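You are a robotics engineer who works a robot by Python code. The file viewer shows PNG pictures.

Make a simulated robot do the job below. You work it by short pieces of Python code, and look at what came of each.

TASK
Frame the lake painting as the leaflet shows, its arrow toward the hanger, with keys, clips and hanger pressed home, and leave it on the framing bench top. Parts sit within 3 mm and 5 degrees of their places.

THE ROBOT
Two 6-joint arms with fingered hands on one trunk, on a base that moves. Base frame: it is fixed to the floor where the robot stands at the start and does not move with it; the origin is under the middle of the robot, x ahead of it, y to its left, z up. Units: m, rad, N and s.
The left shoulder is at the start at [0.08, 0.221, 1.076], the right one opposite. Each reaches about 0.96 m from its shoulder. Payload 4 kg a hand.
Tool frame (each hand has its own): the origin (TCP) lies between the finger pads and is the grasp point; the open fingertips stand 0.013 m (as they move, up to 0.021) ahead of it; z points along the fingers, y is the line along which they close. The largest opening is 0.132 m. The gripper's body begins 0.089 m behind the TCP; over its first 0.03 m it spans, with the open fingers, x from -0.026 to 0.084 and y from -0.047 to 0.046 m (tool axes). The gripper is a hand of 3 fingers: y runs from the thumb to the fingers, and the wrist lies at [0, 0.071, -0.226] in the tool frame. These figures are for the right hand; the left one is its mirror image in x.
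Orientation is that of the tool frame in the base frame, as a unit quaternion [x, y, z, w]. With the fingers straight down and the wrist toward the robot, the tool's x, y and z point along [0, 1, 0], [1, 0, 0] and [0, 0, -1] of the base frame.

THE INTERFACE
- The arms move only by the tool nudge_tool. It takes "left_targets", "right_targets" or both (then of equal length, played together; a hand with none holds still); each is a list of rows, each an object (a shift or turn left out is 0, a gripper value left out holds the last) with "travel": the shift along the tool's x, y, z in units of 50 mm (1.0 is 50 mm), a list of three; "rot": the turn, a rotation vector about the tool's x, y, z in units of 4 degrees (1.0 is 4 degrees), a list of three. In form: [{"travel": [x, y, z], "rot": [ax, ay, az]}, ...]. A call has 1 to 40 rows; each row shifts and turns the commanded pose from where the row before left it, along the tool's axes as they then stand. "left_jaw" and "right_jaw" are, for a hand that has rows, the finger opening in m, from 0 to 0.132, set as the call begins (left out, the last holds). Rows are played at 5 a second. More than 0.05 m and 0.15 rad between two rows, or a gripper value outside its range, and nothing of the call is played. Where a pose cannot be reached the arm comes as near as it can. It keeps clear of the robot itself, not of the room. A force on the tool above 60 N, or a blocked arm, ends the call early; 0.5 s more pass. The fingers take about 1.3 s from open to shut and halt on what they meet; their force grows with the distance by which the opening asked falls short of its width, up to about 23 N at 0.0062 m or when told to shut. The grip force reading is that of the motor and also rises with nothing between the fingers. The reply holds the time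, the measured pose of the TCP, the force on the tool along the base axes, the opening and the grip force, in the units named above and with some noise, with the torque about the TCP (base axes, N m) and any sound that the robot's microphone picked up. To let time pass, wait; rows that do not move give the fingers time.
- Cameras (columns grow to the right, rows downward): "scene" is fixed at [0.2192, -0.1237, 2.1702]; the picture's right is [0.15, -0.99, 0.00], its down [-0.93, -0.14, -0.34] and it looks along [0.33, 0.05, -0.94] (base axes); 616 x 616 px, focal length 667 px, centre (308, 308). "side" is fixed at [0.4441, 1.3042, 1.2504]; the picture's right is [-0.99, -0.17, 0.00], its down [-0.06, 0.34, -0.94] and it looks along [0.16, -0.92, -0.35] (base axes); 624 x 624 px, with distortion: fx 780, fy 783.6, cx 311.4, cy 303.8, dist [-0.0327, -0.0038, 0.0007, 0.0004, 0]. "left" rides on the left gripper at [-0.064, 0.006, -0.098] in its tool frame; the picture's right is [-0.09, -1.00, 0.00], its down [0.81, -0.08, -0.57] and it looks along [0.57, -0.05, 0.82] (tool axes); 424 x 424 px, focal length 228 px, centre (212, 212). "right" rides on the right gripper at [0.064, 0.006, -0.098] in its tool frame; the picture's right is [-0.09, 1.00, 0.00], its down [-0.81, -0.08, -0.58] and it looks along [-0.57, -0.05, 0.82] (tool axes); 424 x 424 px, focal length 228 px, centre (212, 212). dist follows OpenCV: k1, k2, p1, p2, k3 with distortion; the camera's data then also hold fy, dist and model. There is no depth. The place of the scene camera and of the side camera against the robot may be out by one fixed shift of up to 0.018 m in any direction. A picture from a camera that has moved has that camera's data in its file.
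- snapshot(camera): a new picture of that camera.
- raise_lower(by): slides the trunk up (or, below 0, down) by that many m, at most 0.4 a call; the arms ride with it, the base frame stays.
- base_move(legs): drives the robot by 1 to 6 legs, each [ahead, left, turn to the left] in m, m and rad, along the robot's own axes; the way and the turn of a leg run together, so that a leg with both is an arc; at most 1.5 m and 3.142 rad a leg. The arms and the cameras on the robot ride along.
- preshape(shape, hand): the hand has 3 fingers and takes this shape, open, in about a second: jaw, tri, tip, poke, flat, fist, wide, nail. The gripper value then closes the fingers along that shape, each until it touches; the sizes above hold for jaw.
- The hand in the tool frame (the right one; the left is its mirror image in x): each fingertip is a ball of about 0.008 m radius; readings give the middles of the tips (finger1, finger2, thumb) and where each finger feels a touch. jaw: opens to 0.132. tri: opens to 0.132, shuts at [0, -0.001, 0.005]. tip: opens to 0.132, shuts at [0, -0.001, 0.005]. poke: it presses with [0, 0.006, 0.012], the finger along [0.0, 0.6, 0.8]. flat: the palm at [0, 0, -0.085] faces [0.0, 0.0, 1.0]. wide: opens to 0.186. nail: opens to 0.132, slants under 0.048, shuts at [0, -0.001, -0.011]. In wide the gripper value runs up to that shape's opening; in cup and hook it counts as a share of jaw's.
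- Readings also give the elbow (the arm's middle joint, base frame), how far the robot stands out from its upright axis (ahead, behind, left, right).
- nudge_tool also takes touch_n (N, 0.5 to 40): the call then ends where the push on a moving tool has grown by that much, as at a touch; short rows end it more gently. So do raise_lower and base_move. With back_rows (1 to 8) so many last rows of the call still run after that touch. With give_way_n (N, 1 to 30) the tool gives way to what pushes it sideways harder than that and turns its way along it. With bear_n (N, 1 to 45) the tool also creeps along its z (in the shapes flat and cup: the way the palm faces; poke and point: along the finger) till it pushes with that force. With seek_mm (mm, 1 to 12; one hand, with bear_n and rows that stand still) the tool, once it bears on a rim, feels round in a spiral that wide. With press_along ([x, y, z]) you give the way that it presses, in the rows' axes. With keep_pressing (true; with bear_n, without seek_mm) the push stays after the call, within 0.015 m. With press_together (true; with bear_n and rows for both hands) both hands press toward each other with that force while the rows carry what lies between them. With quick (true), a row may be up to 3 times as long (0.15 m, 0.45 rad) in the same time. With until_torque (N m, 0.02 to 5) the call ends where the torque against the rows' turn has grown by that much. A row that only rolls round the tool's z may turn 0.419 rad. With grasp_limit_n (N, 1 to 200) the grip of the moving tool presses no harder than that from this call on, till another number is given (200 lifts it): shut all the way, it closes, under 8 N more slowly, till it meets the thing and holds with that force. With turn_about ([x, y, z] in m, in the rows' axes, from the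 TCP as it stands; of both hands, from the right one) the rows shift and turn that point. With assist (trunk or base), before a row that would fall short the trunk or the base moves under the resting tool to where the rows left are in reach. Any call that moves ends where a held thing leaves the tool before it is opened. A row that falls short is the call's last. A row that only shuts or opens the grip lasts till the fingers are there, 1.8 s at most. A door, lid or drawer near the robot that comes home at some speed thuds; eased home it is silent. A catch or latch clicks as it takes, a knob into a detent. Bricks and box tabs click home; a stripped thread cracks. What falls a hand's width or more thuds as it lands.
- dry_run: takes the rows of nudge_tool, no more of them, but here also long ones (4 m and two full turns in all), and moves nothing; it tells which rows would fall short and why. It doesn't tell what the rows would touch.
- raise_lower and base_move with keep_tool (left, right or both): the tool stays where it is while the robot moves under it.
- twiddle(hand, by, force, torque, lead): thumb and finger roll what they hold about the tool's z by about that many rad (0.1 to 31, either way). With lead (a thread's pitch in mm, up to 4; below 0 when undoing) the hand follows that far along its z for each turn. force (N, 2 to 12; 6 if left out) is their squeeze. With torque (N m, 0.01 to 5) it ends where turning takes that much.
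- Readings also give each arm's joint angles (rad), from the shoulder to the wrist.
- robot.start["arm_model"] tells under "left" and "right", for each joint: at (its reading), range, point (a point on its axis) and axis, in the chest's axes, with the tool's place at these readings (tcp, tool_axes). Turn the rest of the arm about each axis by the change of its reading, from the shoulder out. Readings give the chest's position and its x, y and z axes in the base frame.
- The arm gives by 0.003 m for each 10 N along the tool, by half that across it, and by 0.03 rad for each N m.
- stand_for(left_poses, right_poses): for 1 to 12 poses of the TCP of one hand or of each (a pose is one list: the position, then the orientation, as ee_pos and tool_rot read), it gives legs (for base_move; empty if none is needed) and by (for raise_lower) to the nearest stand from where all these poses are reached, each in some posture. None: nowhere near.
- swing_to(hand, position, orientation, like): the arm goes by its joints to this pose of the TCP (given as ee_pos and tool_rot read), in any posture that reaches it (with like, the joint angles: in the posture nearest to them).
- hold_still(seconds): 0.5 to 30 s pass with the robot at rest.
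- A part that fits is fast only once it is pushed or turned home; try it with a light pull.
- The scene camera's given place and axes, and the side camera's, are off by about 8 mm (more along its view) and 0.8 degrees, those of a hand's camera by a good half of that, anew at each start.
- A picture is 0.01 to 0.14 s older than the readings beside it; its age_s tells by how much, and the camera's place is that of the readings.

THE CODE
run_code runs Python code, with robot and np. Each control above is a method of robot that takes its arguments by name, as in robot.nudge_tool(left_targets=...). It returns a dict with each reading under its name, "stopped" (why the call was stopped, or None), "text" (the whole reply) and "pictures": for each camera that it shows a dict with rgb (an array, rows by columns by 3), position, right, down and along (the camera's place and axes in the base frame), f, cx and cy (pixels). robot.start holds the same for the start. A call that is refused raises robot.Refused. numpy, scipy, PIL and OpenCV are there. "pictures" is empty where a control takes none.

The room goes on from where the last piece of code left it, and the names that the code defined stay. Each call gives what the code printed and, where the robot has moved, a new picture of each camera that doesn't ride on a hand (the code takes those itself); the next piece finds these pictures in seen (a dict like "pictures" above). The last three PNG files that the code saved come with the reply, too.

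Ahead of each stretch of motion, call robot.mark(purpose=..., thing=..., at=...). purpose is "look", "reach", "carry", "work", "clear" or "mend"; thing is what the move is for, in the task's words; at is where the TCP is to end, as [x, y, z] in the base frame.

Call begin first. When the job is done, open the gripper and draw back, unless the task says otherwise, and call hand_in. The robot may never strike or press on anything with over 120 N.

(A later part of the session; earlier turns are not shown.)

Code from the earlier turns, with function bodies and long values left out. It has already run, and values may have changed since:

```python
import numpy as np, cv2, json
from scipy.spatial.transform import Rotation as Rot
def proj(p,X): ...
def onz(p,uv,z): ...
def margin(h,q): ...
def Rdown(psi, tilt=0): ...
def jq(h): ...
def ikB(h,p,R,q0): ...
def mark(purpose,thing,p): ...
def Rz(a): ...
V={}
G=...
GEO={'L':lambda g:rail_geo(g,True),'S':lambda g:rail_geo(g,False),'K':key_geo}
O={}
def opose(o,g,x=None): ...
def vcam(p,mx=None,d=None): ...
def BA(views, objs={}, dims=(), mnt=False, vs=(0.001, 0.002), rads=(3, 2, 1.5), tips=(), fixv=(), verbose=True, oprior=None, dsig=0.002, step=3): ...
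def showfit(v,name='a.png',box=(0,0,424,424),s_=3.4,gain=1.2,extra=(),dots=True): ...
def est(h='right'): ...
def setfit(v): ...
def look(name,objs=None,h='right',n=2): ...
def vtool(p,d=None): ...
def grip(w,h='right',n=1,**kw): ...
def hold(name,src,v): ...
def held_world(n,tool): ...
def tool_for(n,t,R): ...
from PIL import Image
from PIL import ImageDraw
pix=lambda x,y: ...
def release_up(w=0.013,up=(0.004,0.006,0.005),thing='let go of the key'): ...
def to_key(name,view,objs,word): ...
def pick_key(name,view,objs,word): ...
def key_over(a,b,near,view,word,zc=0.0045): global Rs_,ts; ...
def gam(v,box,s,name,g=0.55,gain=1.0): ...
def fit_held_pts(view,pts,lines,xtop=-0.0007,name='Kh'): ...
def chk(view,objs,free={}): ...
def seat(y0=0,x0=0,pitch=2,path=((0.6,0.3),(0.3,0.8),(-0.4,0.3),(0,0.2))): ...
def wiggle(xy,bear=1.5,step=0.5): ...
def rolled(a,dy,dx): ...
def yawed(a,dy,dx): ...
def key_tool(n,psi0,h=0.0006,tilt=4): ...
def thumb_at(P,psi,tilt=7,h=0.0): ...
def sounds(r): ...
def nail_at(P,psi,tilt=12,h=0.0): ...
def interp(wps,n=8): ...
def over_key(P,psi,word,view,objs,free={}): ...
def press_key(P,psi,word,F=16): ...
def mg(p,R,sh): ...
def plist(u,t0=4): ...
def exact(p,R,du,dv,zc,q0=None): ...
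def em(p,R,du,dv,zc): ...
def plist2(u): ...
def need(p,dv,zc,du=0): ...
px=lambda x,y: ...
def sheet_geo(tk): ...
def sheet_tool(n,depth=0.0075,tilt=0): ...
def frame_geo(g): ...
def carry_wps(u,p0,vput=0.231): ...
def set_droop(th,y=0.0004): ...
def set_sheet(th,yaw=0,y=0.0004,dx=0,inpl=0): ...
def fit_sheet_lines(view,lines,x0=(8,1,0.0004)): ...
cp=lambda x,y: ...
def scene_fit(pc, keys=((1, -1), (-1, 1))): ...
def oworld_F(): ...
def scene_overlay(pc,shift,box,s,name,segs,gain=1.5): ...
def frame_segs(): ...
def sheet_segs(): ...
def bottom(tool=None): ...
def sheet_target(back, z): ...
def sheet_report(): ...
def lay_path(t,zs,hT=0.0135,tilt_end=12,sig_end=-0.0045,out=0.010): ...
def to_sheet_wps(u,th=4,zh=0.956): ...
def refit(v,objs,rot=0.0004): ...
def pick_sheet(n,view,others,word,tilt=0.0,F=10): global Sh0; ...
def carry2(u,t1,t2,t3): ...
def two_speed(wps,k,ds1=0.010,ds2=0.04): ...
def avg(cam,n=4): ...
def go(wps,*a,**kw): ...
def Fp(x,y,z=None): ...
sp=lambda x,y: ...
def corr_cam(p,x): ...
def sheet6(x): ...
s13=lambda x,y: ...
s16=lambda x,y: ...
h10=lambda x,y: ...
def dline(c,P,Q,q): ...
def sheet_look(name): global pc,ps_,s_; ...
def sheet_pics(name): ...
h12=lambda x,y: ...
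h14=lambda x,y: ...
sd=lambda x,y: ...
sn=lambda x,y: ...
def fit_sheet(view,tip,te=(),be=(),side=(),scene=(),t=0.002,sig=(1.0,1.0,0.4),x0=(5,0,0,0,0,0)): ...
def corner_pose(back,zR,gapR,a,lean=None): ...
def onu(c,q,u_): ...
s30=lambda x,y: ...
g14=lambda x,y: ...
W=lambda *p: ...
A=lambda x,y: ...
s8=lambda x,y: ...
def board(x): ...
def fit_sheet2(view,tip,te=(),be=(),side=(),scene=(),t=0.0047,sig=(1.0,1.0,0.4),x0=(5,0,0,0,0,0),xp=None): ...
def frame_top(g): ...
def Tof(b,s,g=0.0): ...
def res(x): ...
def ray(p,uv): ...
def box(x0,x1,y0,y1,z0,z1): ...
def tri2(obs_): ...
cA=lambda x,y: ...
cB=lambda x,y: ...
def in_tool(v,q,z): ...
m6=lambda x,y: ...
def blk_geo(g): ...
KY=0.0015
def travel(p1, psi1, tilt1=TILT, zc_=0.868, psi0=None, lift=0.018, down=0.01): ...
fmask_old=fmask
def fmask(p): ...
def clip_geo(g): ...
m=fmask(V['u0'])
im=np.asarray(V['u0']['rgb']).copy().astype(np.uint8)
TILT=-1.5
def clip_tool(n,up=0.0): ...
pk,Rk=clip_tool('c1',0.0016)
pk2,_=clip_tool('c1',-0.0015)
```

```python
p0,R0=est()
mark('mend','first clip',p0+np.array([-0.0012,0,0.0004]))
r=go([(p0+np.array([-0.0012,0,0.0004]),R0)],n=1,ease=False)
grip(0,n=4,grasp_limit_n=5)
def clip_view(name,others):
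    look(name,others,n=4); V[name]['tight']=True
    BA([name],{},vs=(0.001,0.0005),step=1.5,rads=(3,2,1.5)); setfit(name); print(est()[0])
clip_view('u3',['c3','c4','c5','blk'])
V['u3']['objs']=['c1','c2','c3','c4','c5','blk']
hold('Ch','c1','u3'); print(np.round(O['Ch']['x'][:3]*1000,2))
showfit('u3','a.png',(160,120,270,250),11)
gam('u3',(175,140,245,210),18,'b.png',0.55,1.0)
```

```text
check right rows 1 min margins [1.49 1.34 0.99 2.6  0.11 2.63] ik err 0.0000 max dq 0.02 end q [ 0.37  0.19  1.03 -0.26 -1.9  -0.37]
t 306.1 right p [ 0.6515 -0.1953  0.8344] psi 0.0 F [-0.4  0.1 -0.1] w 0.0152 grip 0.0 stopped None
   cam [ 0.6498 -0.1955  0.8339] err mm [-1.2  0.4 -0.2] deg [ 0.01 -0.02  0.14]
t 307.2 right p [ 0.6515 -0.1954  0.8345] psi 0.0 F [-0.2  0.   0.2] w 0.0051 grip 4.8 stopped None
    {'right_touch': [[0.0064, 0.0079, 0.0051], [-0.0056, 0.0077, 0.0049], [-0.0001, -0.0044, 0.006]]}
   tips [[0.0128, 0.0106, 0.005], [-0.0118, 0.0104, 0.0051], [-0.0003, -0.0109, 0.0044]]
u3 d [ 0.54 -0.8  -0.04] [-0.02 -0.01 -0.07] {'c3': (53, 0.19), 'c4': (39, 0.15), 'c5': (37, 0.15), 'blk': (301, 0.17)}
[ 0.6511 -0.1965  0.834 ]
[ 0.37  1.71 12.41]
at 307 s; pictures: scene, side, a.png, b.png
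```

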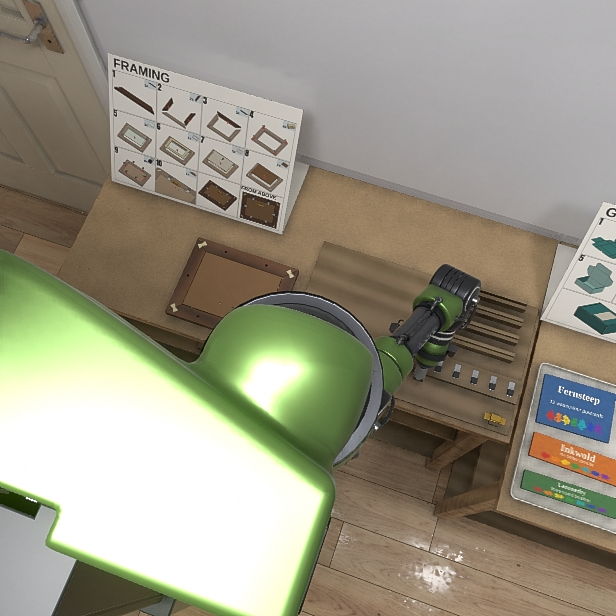

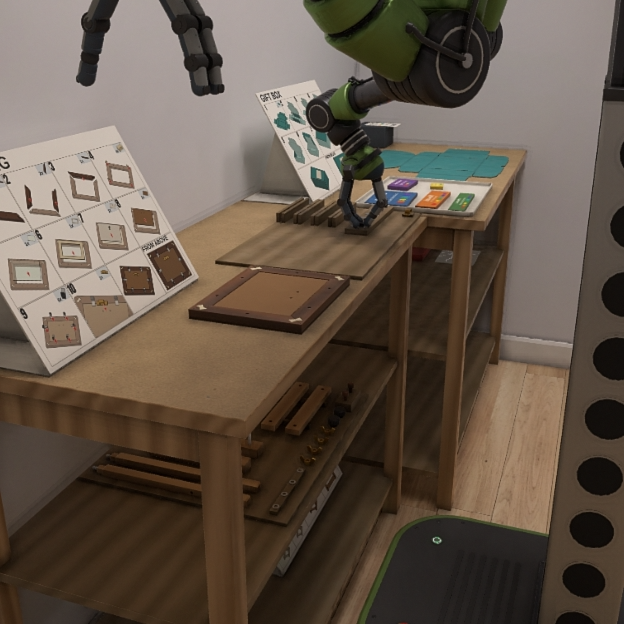

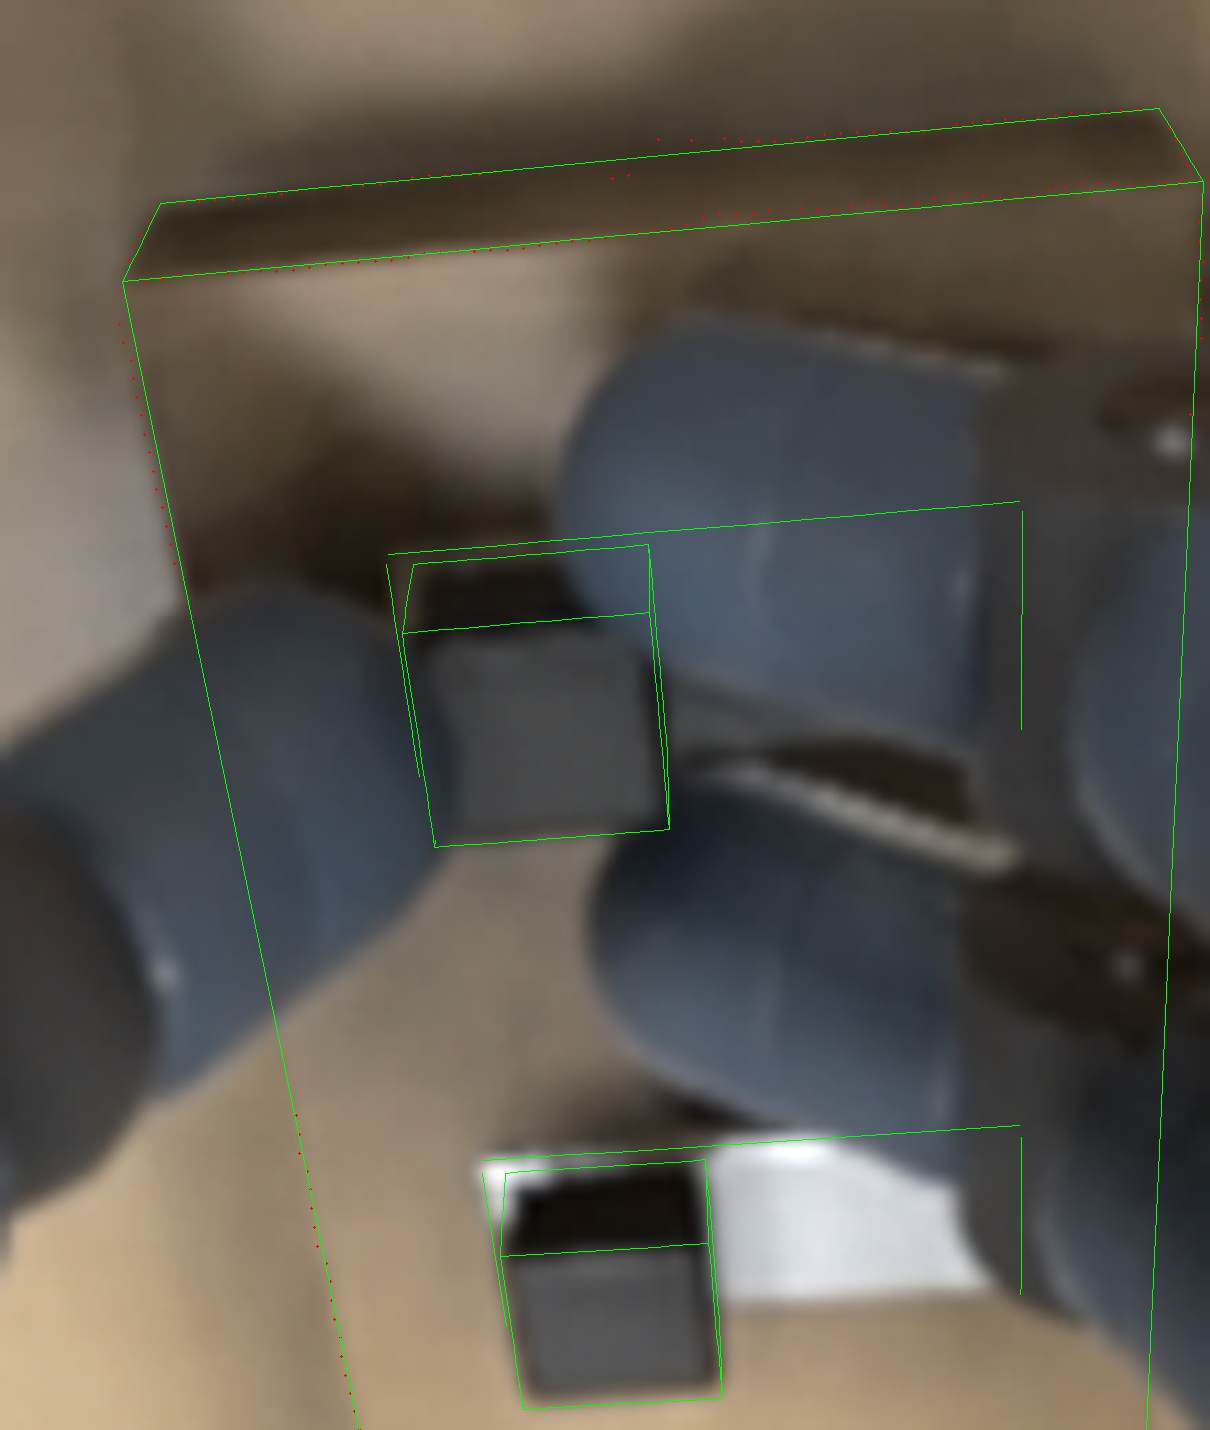

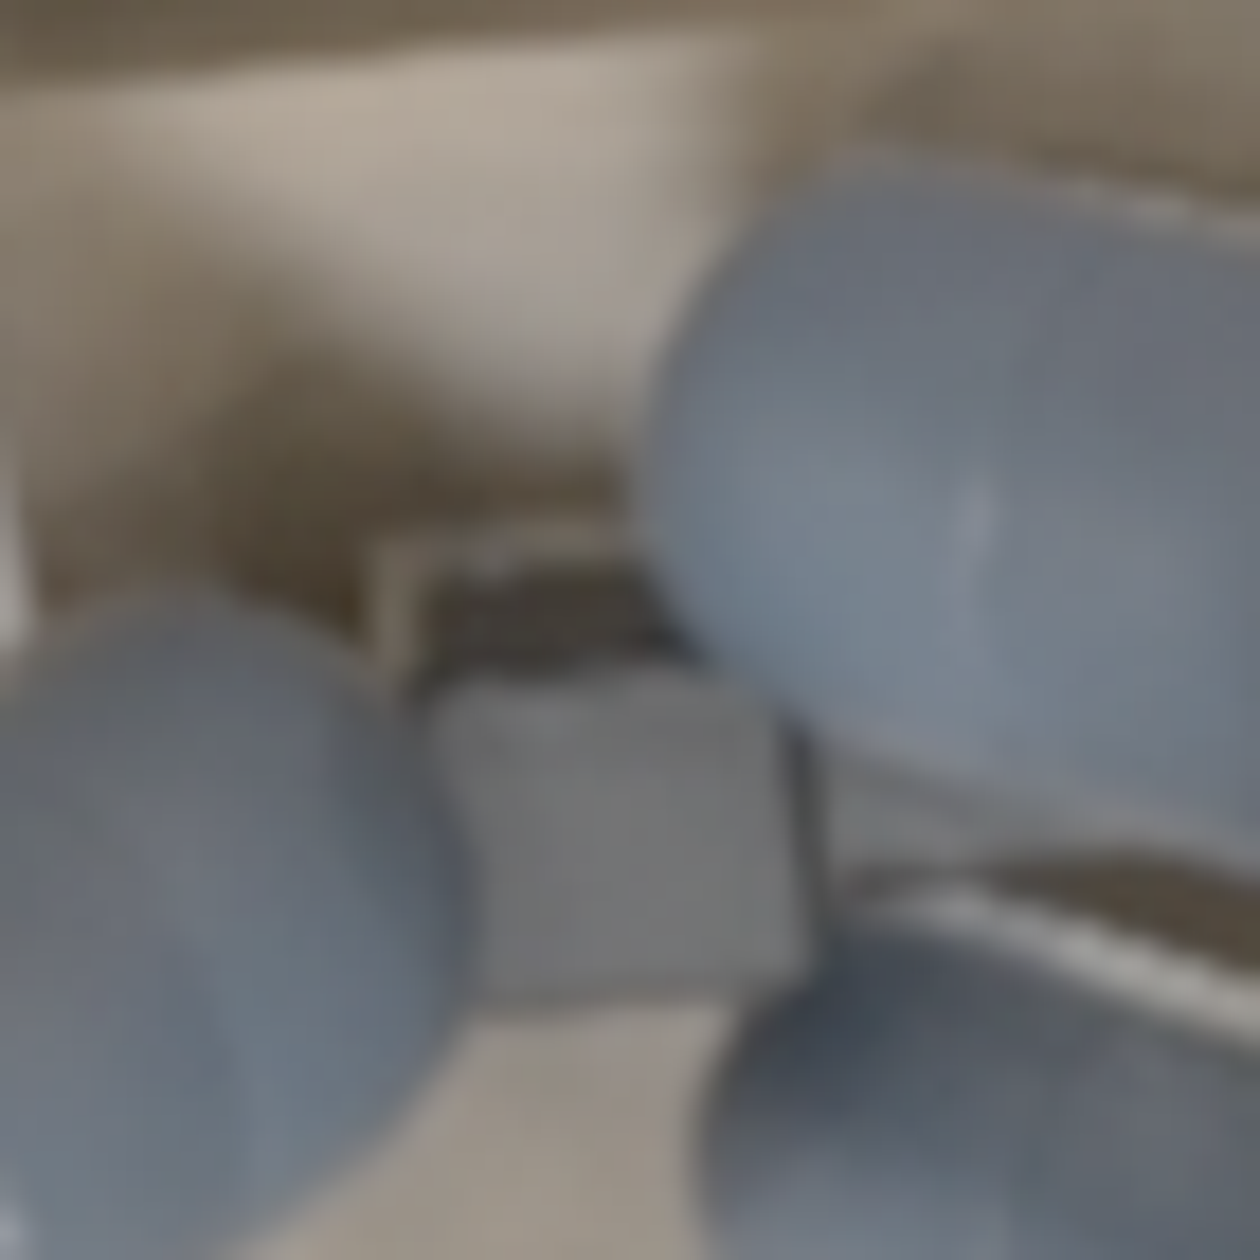

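```python
p0,R0=est()
pu=p0+np.array([0,0,0.024])
mark('carry','first clip',pu)
r=go([(pu,R0)],ds=0.008,still=1)
clip_view('u4',['c3','c4','c5','blk'])
V['u4']['objs']=['Ch','c2','c3','c4','c5','blk']
showfit('u4','a.png',(160,120,270,250),11,extra=('c1',))
gam('u4',(175,125,245,205),17,'b.png',0.55,1.0)
```

```text
check right rows 5 min margins [1.49 1.31 1.   2.59 0.02 2.6 ] ik err 0.0000 max dq 0.03 end q [ 0.37  0.16  1.15 -0.27 -1.99 -0.4 ]
t 308.7 right p [ 0.651  -0.1975  0.8584] psi 0.0 F [ 0.1 -0.4  0.2] w 0.005 grip 4.9 stopped None
    {'right_touch': [[0.0063, 0.0087, 0.0052], [-0.0051, 0.008, 0.0058], [-0.0001, -0.0049, 0.0051]]}
   cam [ 0.6488 -0.1967  0.8579] err mm [-2.3 -0.2 -0.1] deg [-0.02  0.08  0.14]
u4 d [-0.31  0.3  -0.5 ] [-0.03 -0.   -0.07] {'c3': (41, 0.14), 'c4': (39, 0.1), 'c5': (31, 0.14), 'blk': (287, 0.14)}
[ 0.6501 -0.1964  0.8576]
at 309 s; pictures: scene, side, a.png, b.png
```

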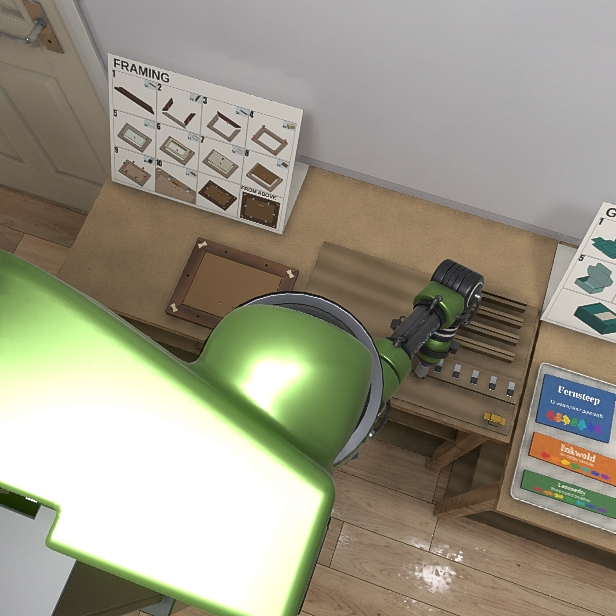

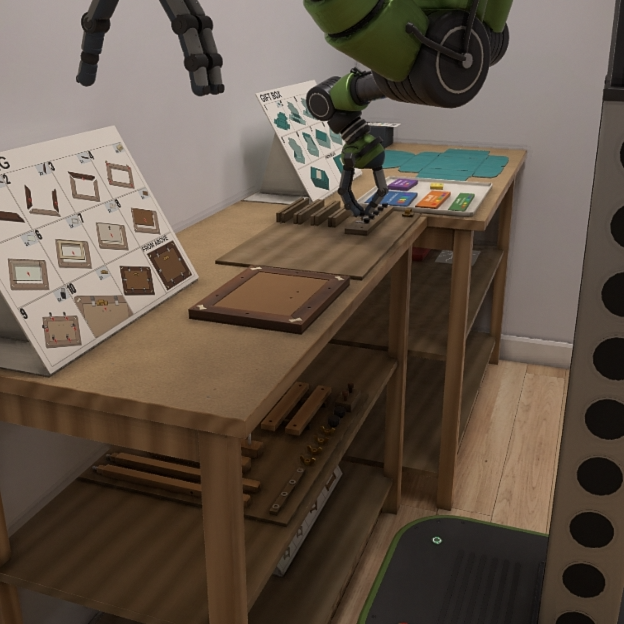

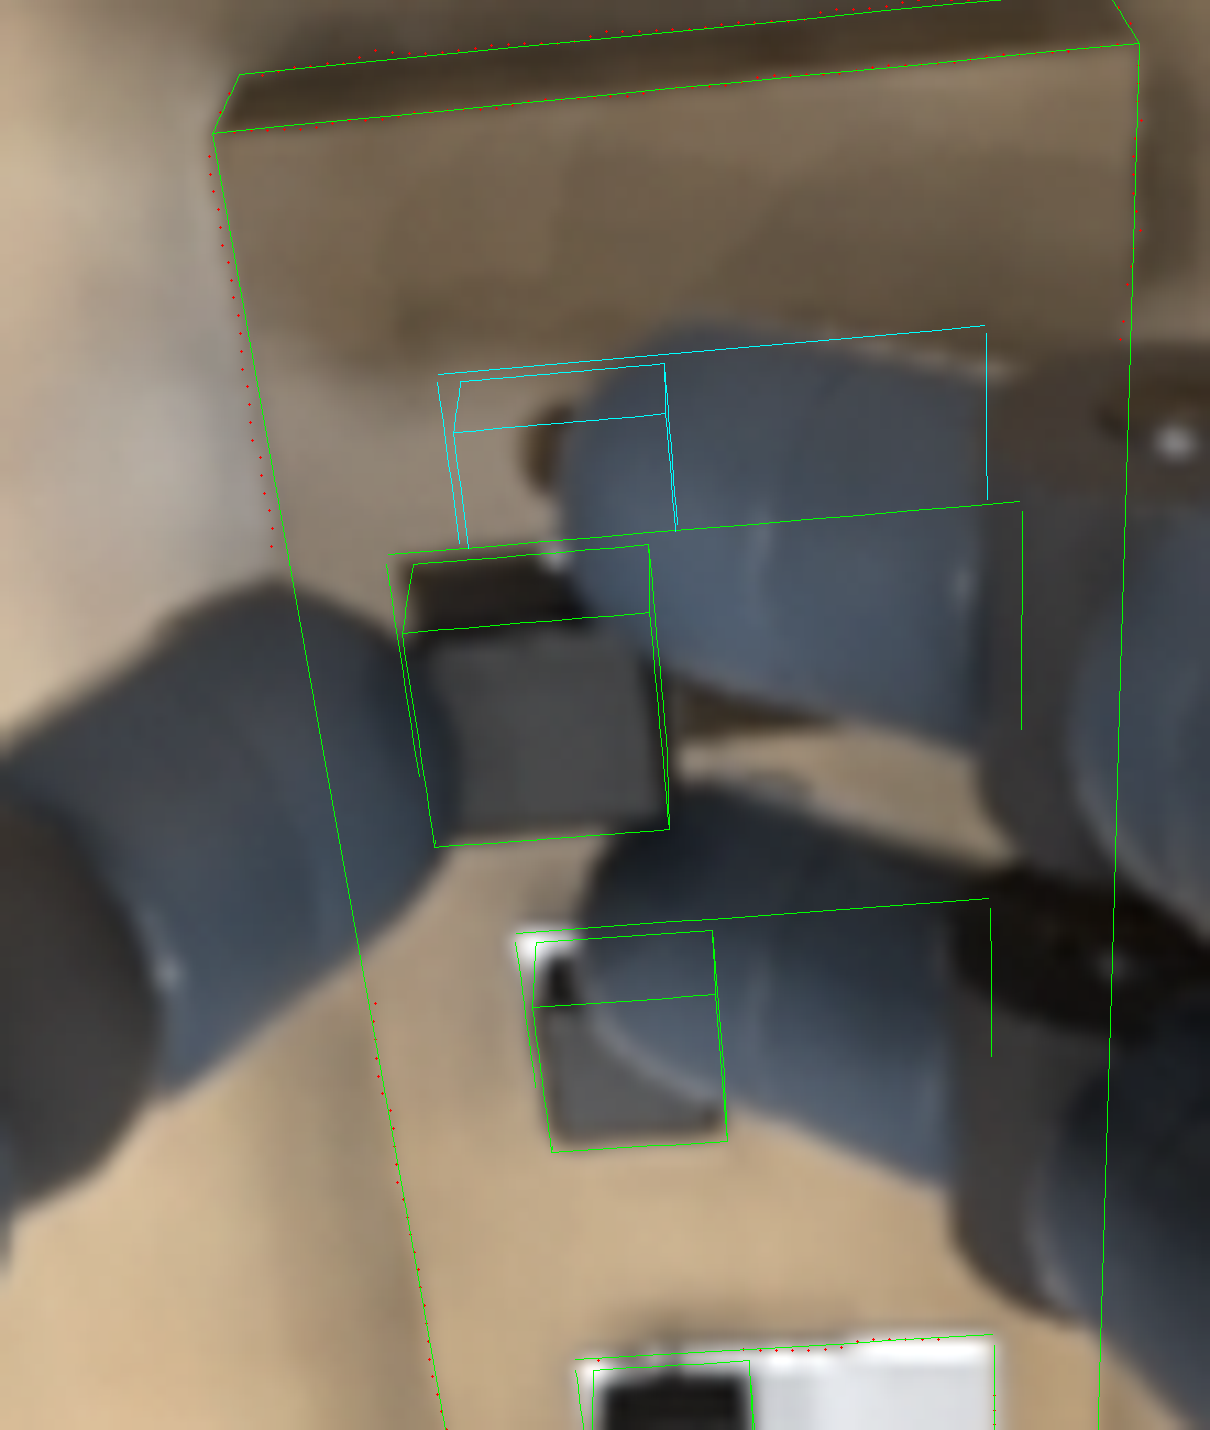

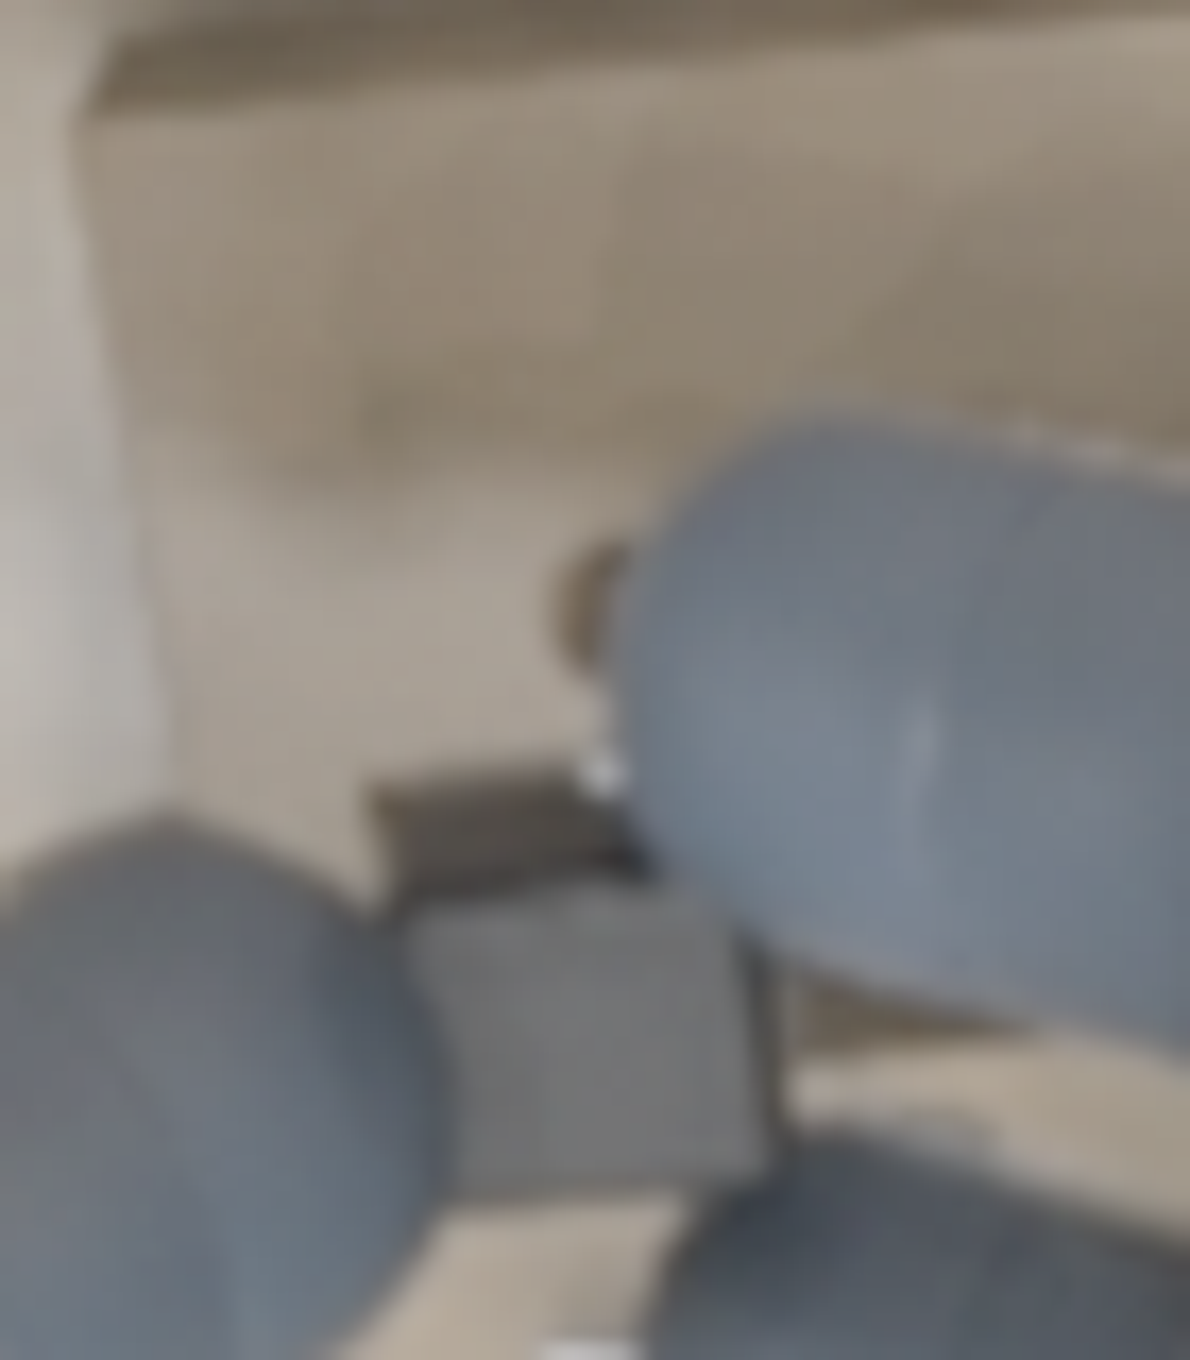

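```python
k11=lambda x,y:np.array([160+x/11-0.5,120+y/11-0.5]); c=vcam(V['u4'])
print('hole left edge',np.round((onz(c,k11(520,455),G['zk'])-opose(O['c1'],G)[0])*1000,1),'top',np.round((onz(c,k11(565,402),G['zk'])-opose(O['c1'],G)[0])*1000,1))
def hole(k):
    tF,RF=oworld_F(); a,b=G['Ls']/2-G['yh'],G['Ll']/2-G['yh']
    x,y,psi={'NR':(-a,-G['hs'],0),'NL':(-a,G['hs'],0),'FR':(a,-G['hs'],180),'FL':(a,G['hs'],180),'L':(0,b,-90),'R':(0,-b,90)}[k]
    return tF+RF@np.array([x,y,G['H']]),RF@Rz(psi),psi
def clip_pose(k,hz,dx=0,dy=0):
    P,R,psi=hole(k); return tool_for('Ch',P+R@np.array([dx,dy,hz]),R)
ph,Rh=clip_pose('NR',0.018); print(ph)
p0,R0=est()
w=[(p0+np.array([0,0.03,0.002]),R0),(np.array([ph[0]+0.004,ph[1]-0.03,0.858]),Rh),(ph+np.array([0,0,0.006]),Rh),(ph,Rh)]
mark('carry','first clip',ph)
r=go(w,blend=0.012,ds=0.04,still=2)
def frame_view(name,extra=()):
    look(name,['F'],n=4); V[name]['tight']=True
    BA([name],{},vs=(0.001,0.0005),step=2,rads=(4,3,2,1.5)); setfit(name); V[name]['objs']=['F']+list(extra)
def clip_report(k):
    P,R,psi=hole(k); t,Rc=held_world('Ch',est()); d=R.T@(t-P); pin=R.T@(t+Rc@np.array([0,0,-0.011])-P)
    print('clip origin rel hole mm',np.round(d*1000,2),'pin tip',np.round(pin*1000,2),'rot',np.round(np.degrees(Rot.from_matrix(R.T@Rc).as_rotvec()),1))
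frame_view('u5',['Ch']); clip_report('NR')
showfit('u5','a.png'); showfit('u5','b.png',(175,130,245,210),16); gam('u5',(175,130,245,210),16,'c.png',0.55,1.0)
```

```text
hole left edge [-3.5  0.1 -3.4] top [-0.5  3.1 -3.4]
[0.5933 0.184  0.846 ]
check right rows 12 min margins [ 1.26  1.15  1.12  2.45 -0.06  2.39] ik err 0.0000 max dq 0.11 end q [-0.61  0.12  1.16  0.41 -1.88  0.61]
Traceback (most recent call last):
  File "code219", line 13, in <module>
    r=go(w,blend=0.012,ds=0.04,still=2)
  File "code167", line 5, in go
    return _go0(wps,*a,**kw)
  File "code30", line 24, in go
    if (m<0.0 or e>.002) and not force: raise RuntimeError('path not in reach')
                                        ^^^^^^^^^^^^^^^^^^^^^^^^^^^^^^^^^^^^^^^
RuntimeError: path not in reach
at 309 s; pictures: none, as the robot has not moved
```

```python
def travel(p1,psi1,tilt1=None,zc_=0.858,psi0=None,lift=0.020,down=0.008,R1=None,want=0.06,bow=0.03):
    # up, across with the turn on the way, down; leans the hand in mid-path as far as the wrist needs
    p0,R0=est(); tilt1=TILT if tilt1 is None else tilt1
    if psi0 is None: psi0=np.degrees(np.arctan2(R0[1,1],R0[0,1]))
    tilt0=np.degrees(np.arcsin(R0[2,1])); R1=Rdown(psi1,tilt1) if R1 is None else R1
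    for extra in range(0,31,2):
        w=[]
        if p0[2]<zc_-0.004: w.append((np.array([p0[0],p0[1],min(p0[2]+lift,zc_)]),R0))
        for k in (0.06,0.2,0.35,0.5,0.65,0.8,0.94):
            sk=np.sin(np.pi*k); p=p0+(p1-p0)*k+np.array([bow*sk,0,0]); p[2]=zc_
            w.append((p,Rdown(psi0+(psi1-psi0)*np.clip((k-0.03)/0.93,0,1),tilt0+(tilt1-tilt0)*k+extra*sk**0.7)))
        if p1[2]+down<zc_: w.append((np.array([p1[0],p1[1],p1[2]+down]),R1))
        w.append((p1,R1))
        q=jq('right'); mm=[]
        for p,R in w[1:-2]:
            q,e=ikB('right',p,R,q); mm.append(margin('right',q).min() if e<1e-3 else -1)
        if min(mm)>=want: break
    print('extra lean',extra,'margins',np.round(mm,2)); return w
w=travel(ph,0,R1=Rh,want=0.04)
mark('carry','first clip',ph)
r=go(w,blend=0.012,ds=0.04,still=2)
def frame_view(name,extra=()):
    look(name,['F'],n=4); V[name]['tight']=True
    BA([name],{},vs=(0.001,0.0005),step=2,rads=(4,3,2,1.5)); setfit(name); V[name]['objs']=['F']+list(extra)
def clip_report(k):
    P,R,psi=hole(k); t,Rc=held_world('Ch',est()); d=R.T@(t-P); pin=R.T@(t+Rc@np.array([0,0,-0.011])-P)
    print('clip origin rel hole mm',np.round(d*1000,2),'pin tip',np.round(pin*1000,2),'rot',np.round(np.degrees(Rot.from_matrix(R.T@Rc).as_rotvec()),1))
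frame_view('u5',['Ch']); clip_report('NR')
showfit('u5','a.png'); showfit('u5','b.png',(175,130,245,210),16); gam('u5',(175,130,245,210),16,'c.png',0.55,1.0)
```

```text
extra lean 10 margins [0.05 0.07 0.08 0.09 0.09 0.09]
check right rows 12 min margins [1.26 1.11 1.12 2.45 0.02 2.39] ik err 0.0000 max dq 0.11 end q [-0.61  0.12  1.16  0.41 -1.88  0.61]
t 311.5 right p [0.5923 0.1835 0.8498] psi 0.1 F [ 0.6  0.2 -0.8] w 0.0049 grip 5.0 stopped None
    {'right_touch': [[0.0065, 0.0078, 0.0054], [-0.0048, 0.0083, 0.0049], [-0.0008, -0.0041, 0.0054]]}
   cam [0.5912 0.1833 0.849 ] err mm [-2.1 -0.7  3. ] deg [-0.25 -0.14  0.24]
u5 d [-1.44  0.55  0.43] [-0.01  0.    0.02] {'F': (158, 0.2)}
clip origin rel hole mm [-2.18  0.24 19.82] pin tip [-2.17  0.22  8.82] rot [-0.1 -0.1  0.1]
at 312 s; pictures: scene, side, a.png, b.png, c.png
```

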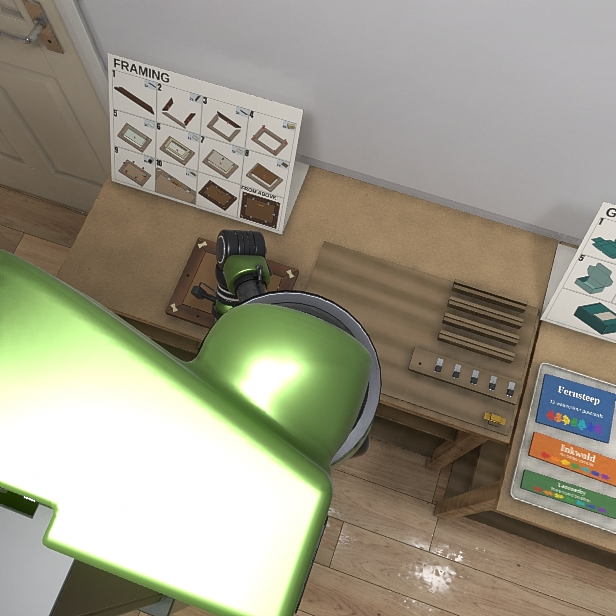

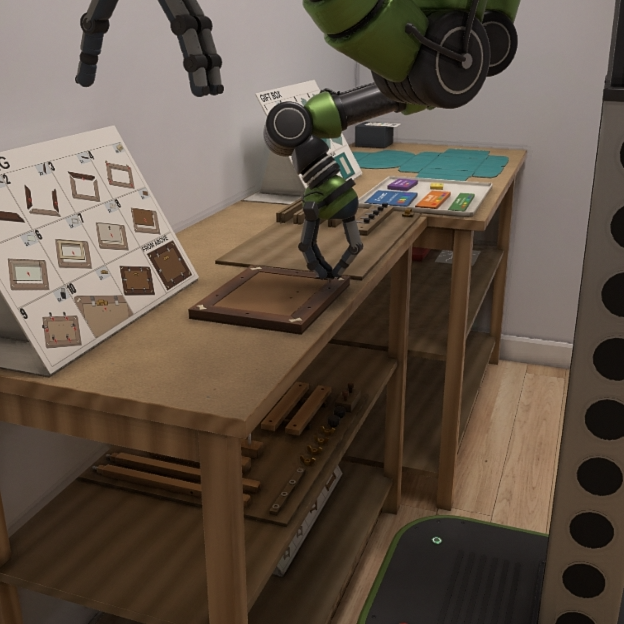

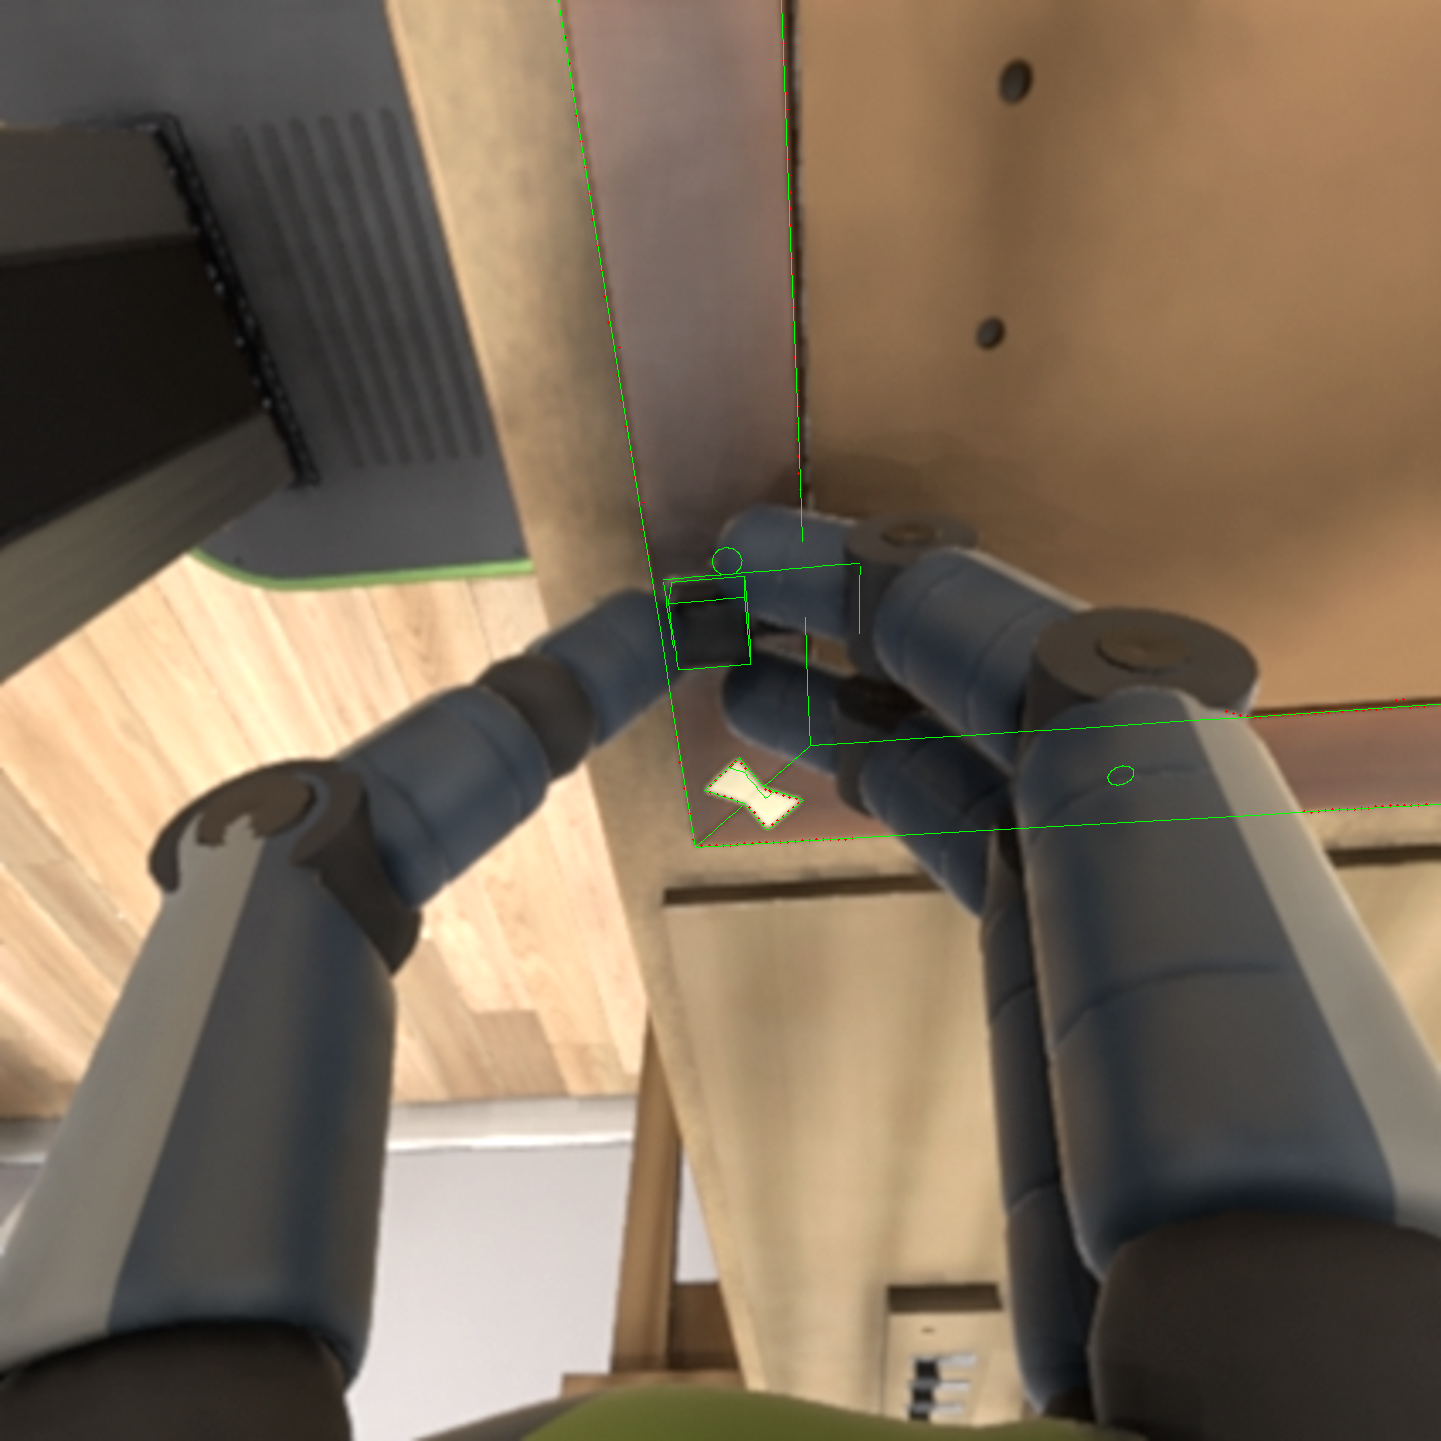

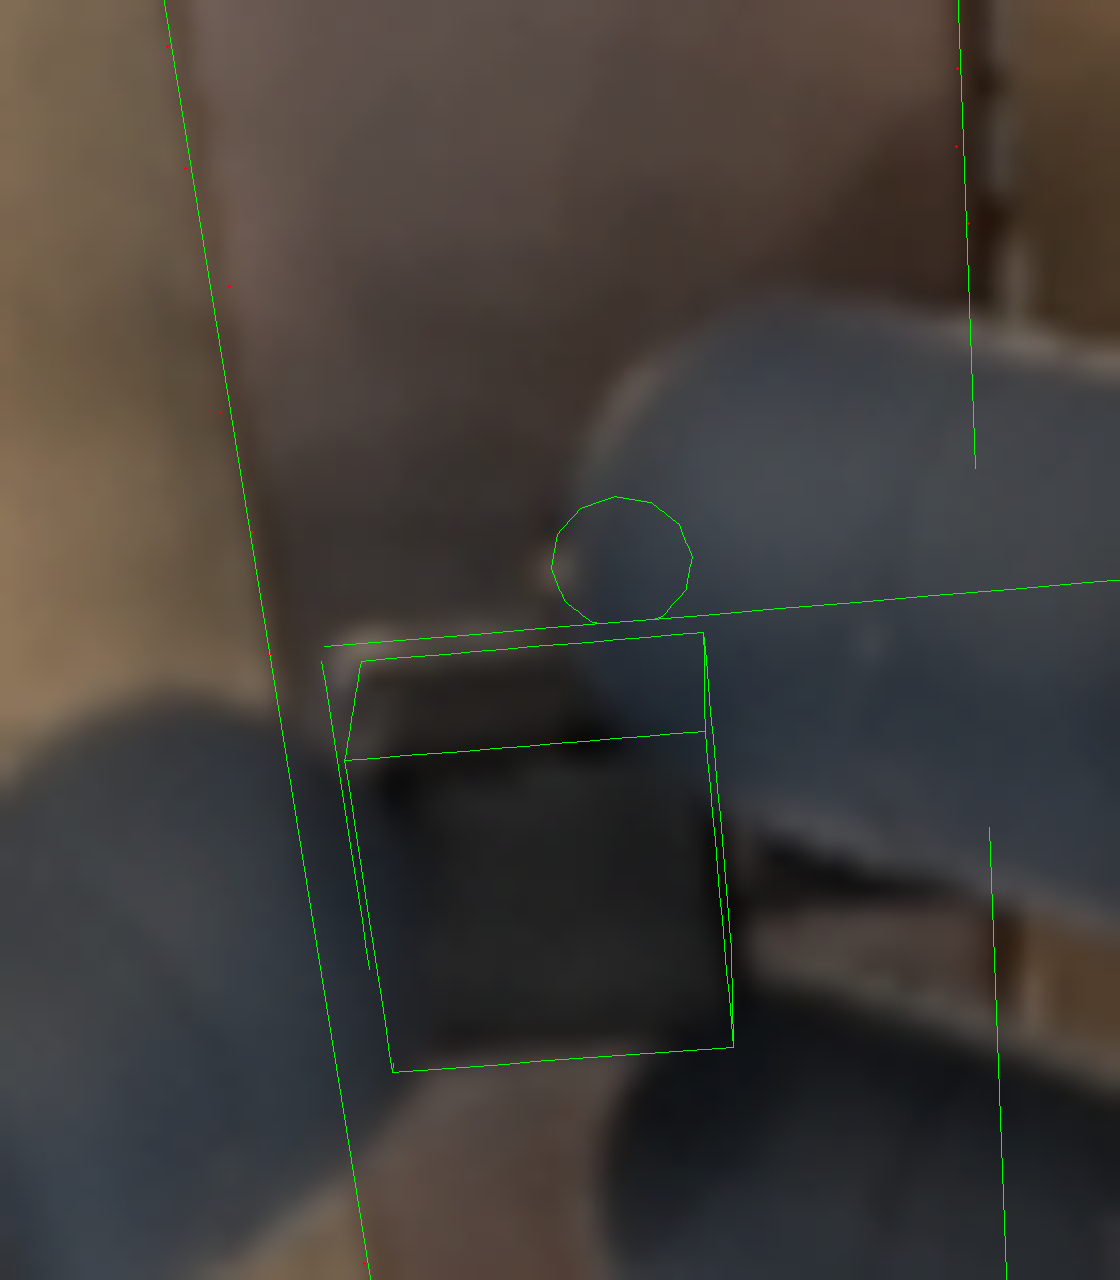

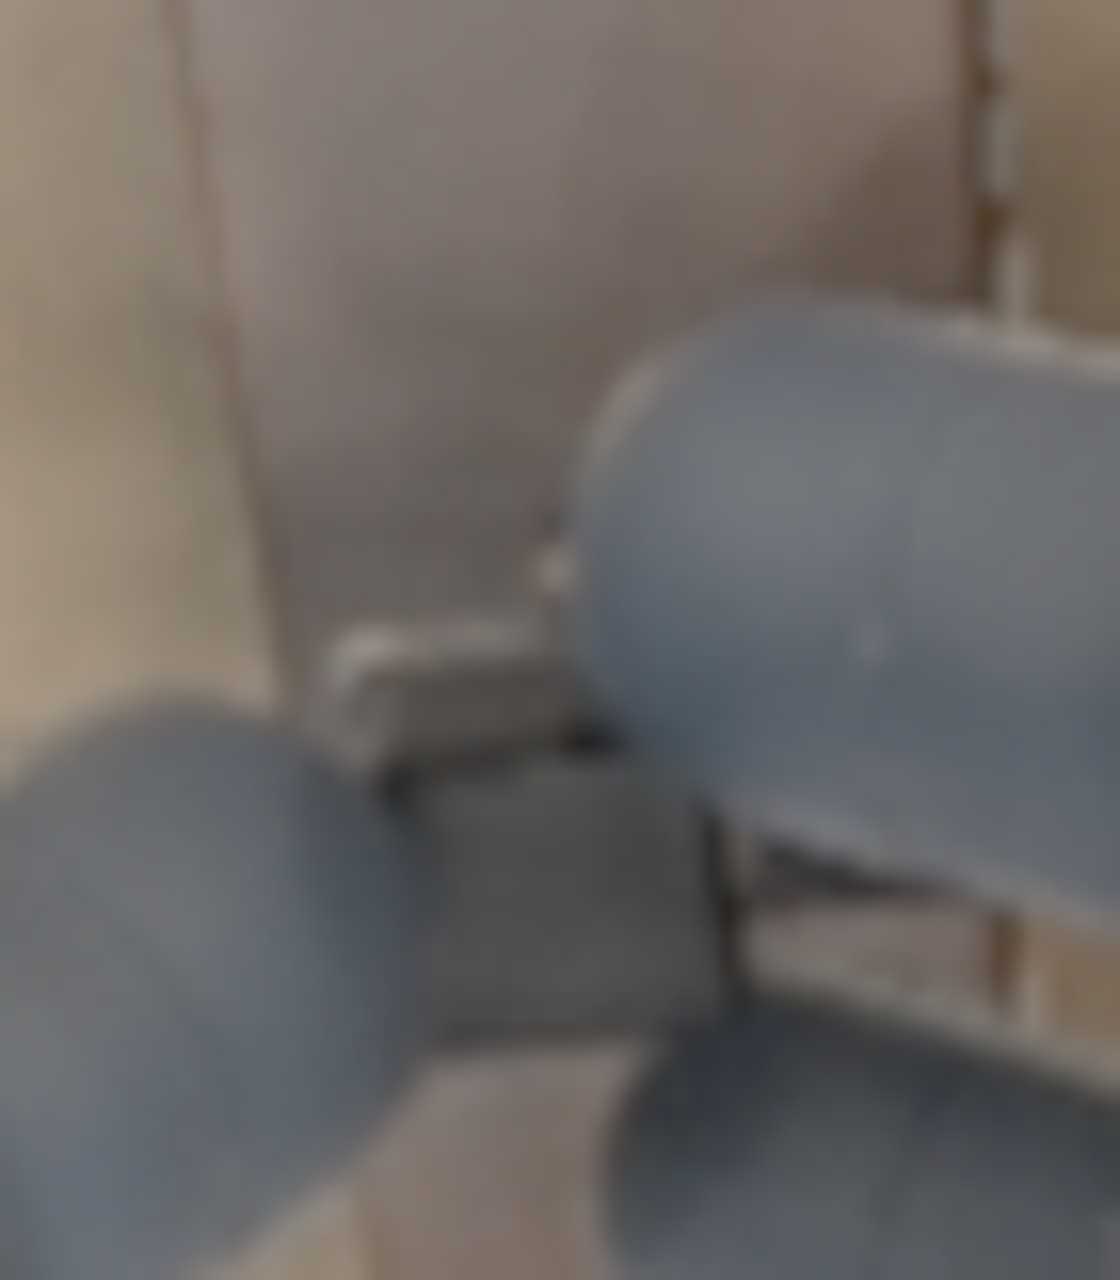

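```python
O['Ch']['x'][1]+=0.0002
p1,R1=clip_pose('NR',0.0140)
mark('carry','first clip',p1)
r=go([(p1,R1)],ds=0.003,ease=False,still=2,touch_n=1.5)
frame_view('u6',['Ch']); clip_report('NR')
showfit('u6','b.png',(175,130,245,210),16); gam('u6',(175,130,245,210),16,'c.png',0.55,1.0)
ps_=avg('side',6); scene_overlay(ps_,np.zeros(2),np.array([305,250,355,295]),24,'a.png',[],gain=2.6)
```

```text
check right rows 3 min margins [1.26 1.26 1.11 2.45 0.11 2.39] ik err 0.0000 max dq 0.01 end q [-0.6   0.12  1.15  0.41 -1.88  0.6 ]
t 312.9 right p [0.5952 0.1859 0.8434] psi -0.0 F [-0.4 -0.1  0. ] w 0.0047 grip 5.7 stopped None
    {'right_touch': [[0.0063, 0.0087, 0.0046], [-0.0049, 0.008, 0.0053], [0.0001, -0.0039, 0.0046]]}
   cam [0.5938 0.1841 0.8436] err mm [0.7 0.  1.6] deg [-0.09 -0.1   0.18]
u6 d [ 0.15  0.31 -0.55] [-0.01  0.01  0.03] {'F': (157, 0.21)}
clip origin rel hole mm [ 0.63  0.57 14.08] pin tip [0.64 0.56 3.08] rot [-0.1 -0.   0.1]
at 313 s; pictures: scene, side, b.png, c.png, a.png
```

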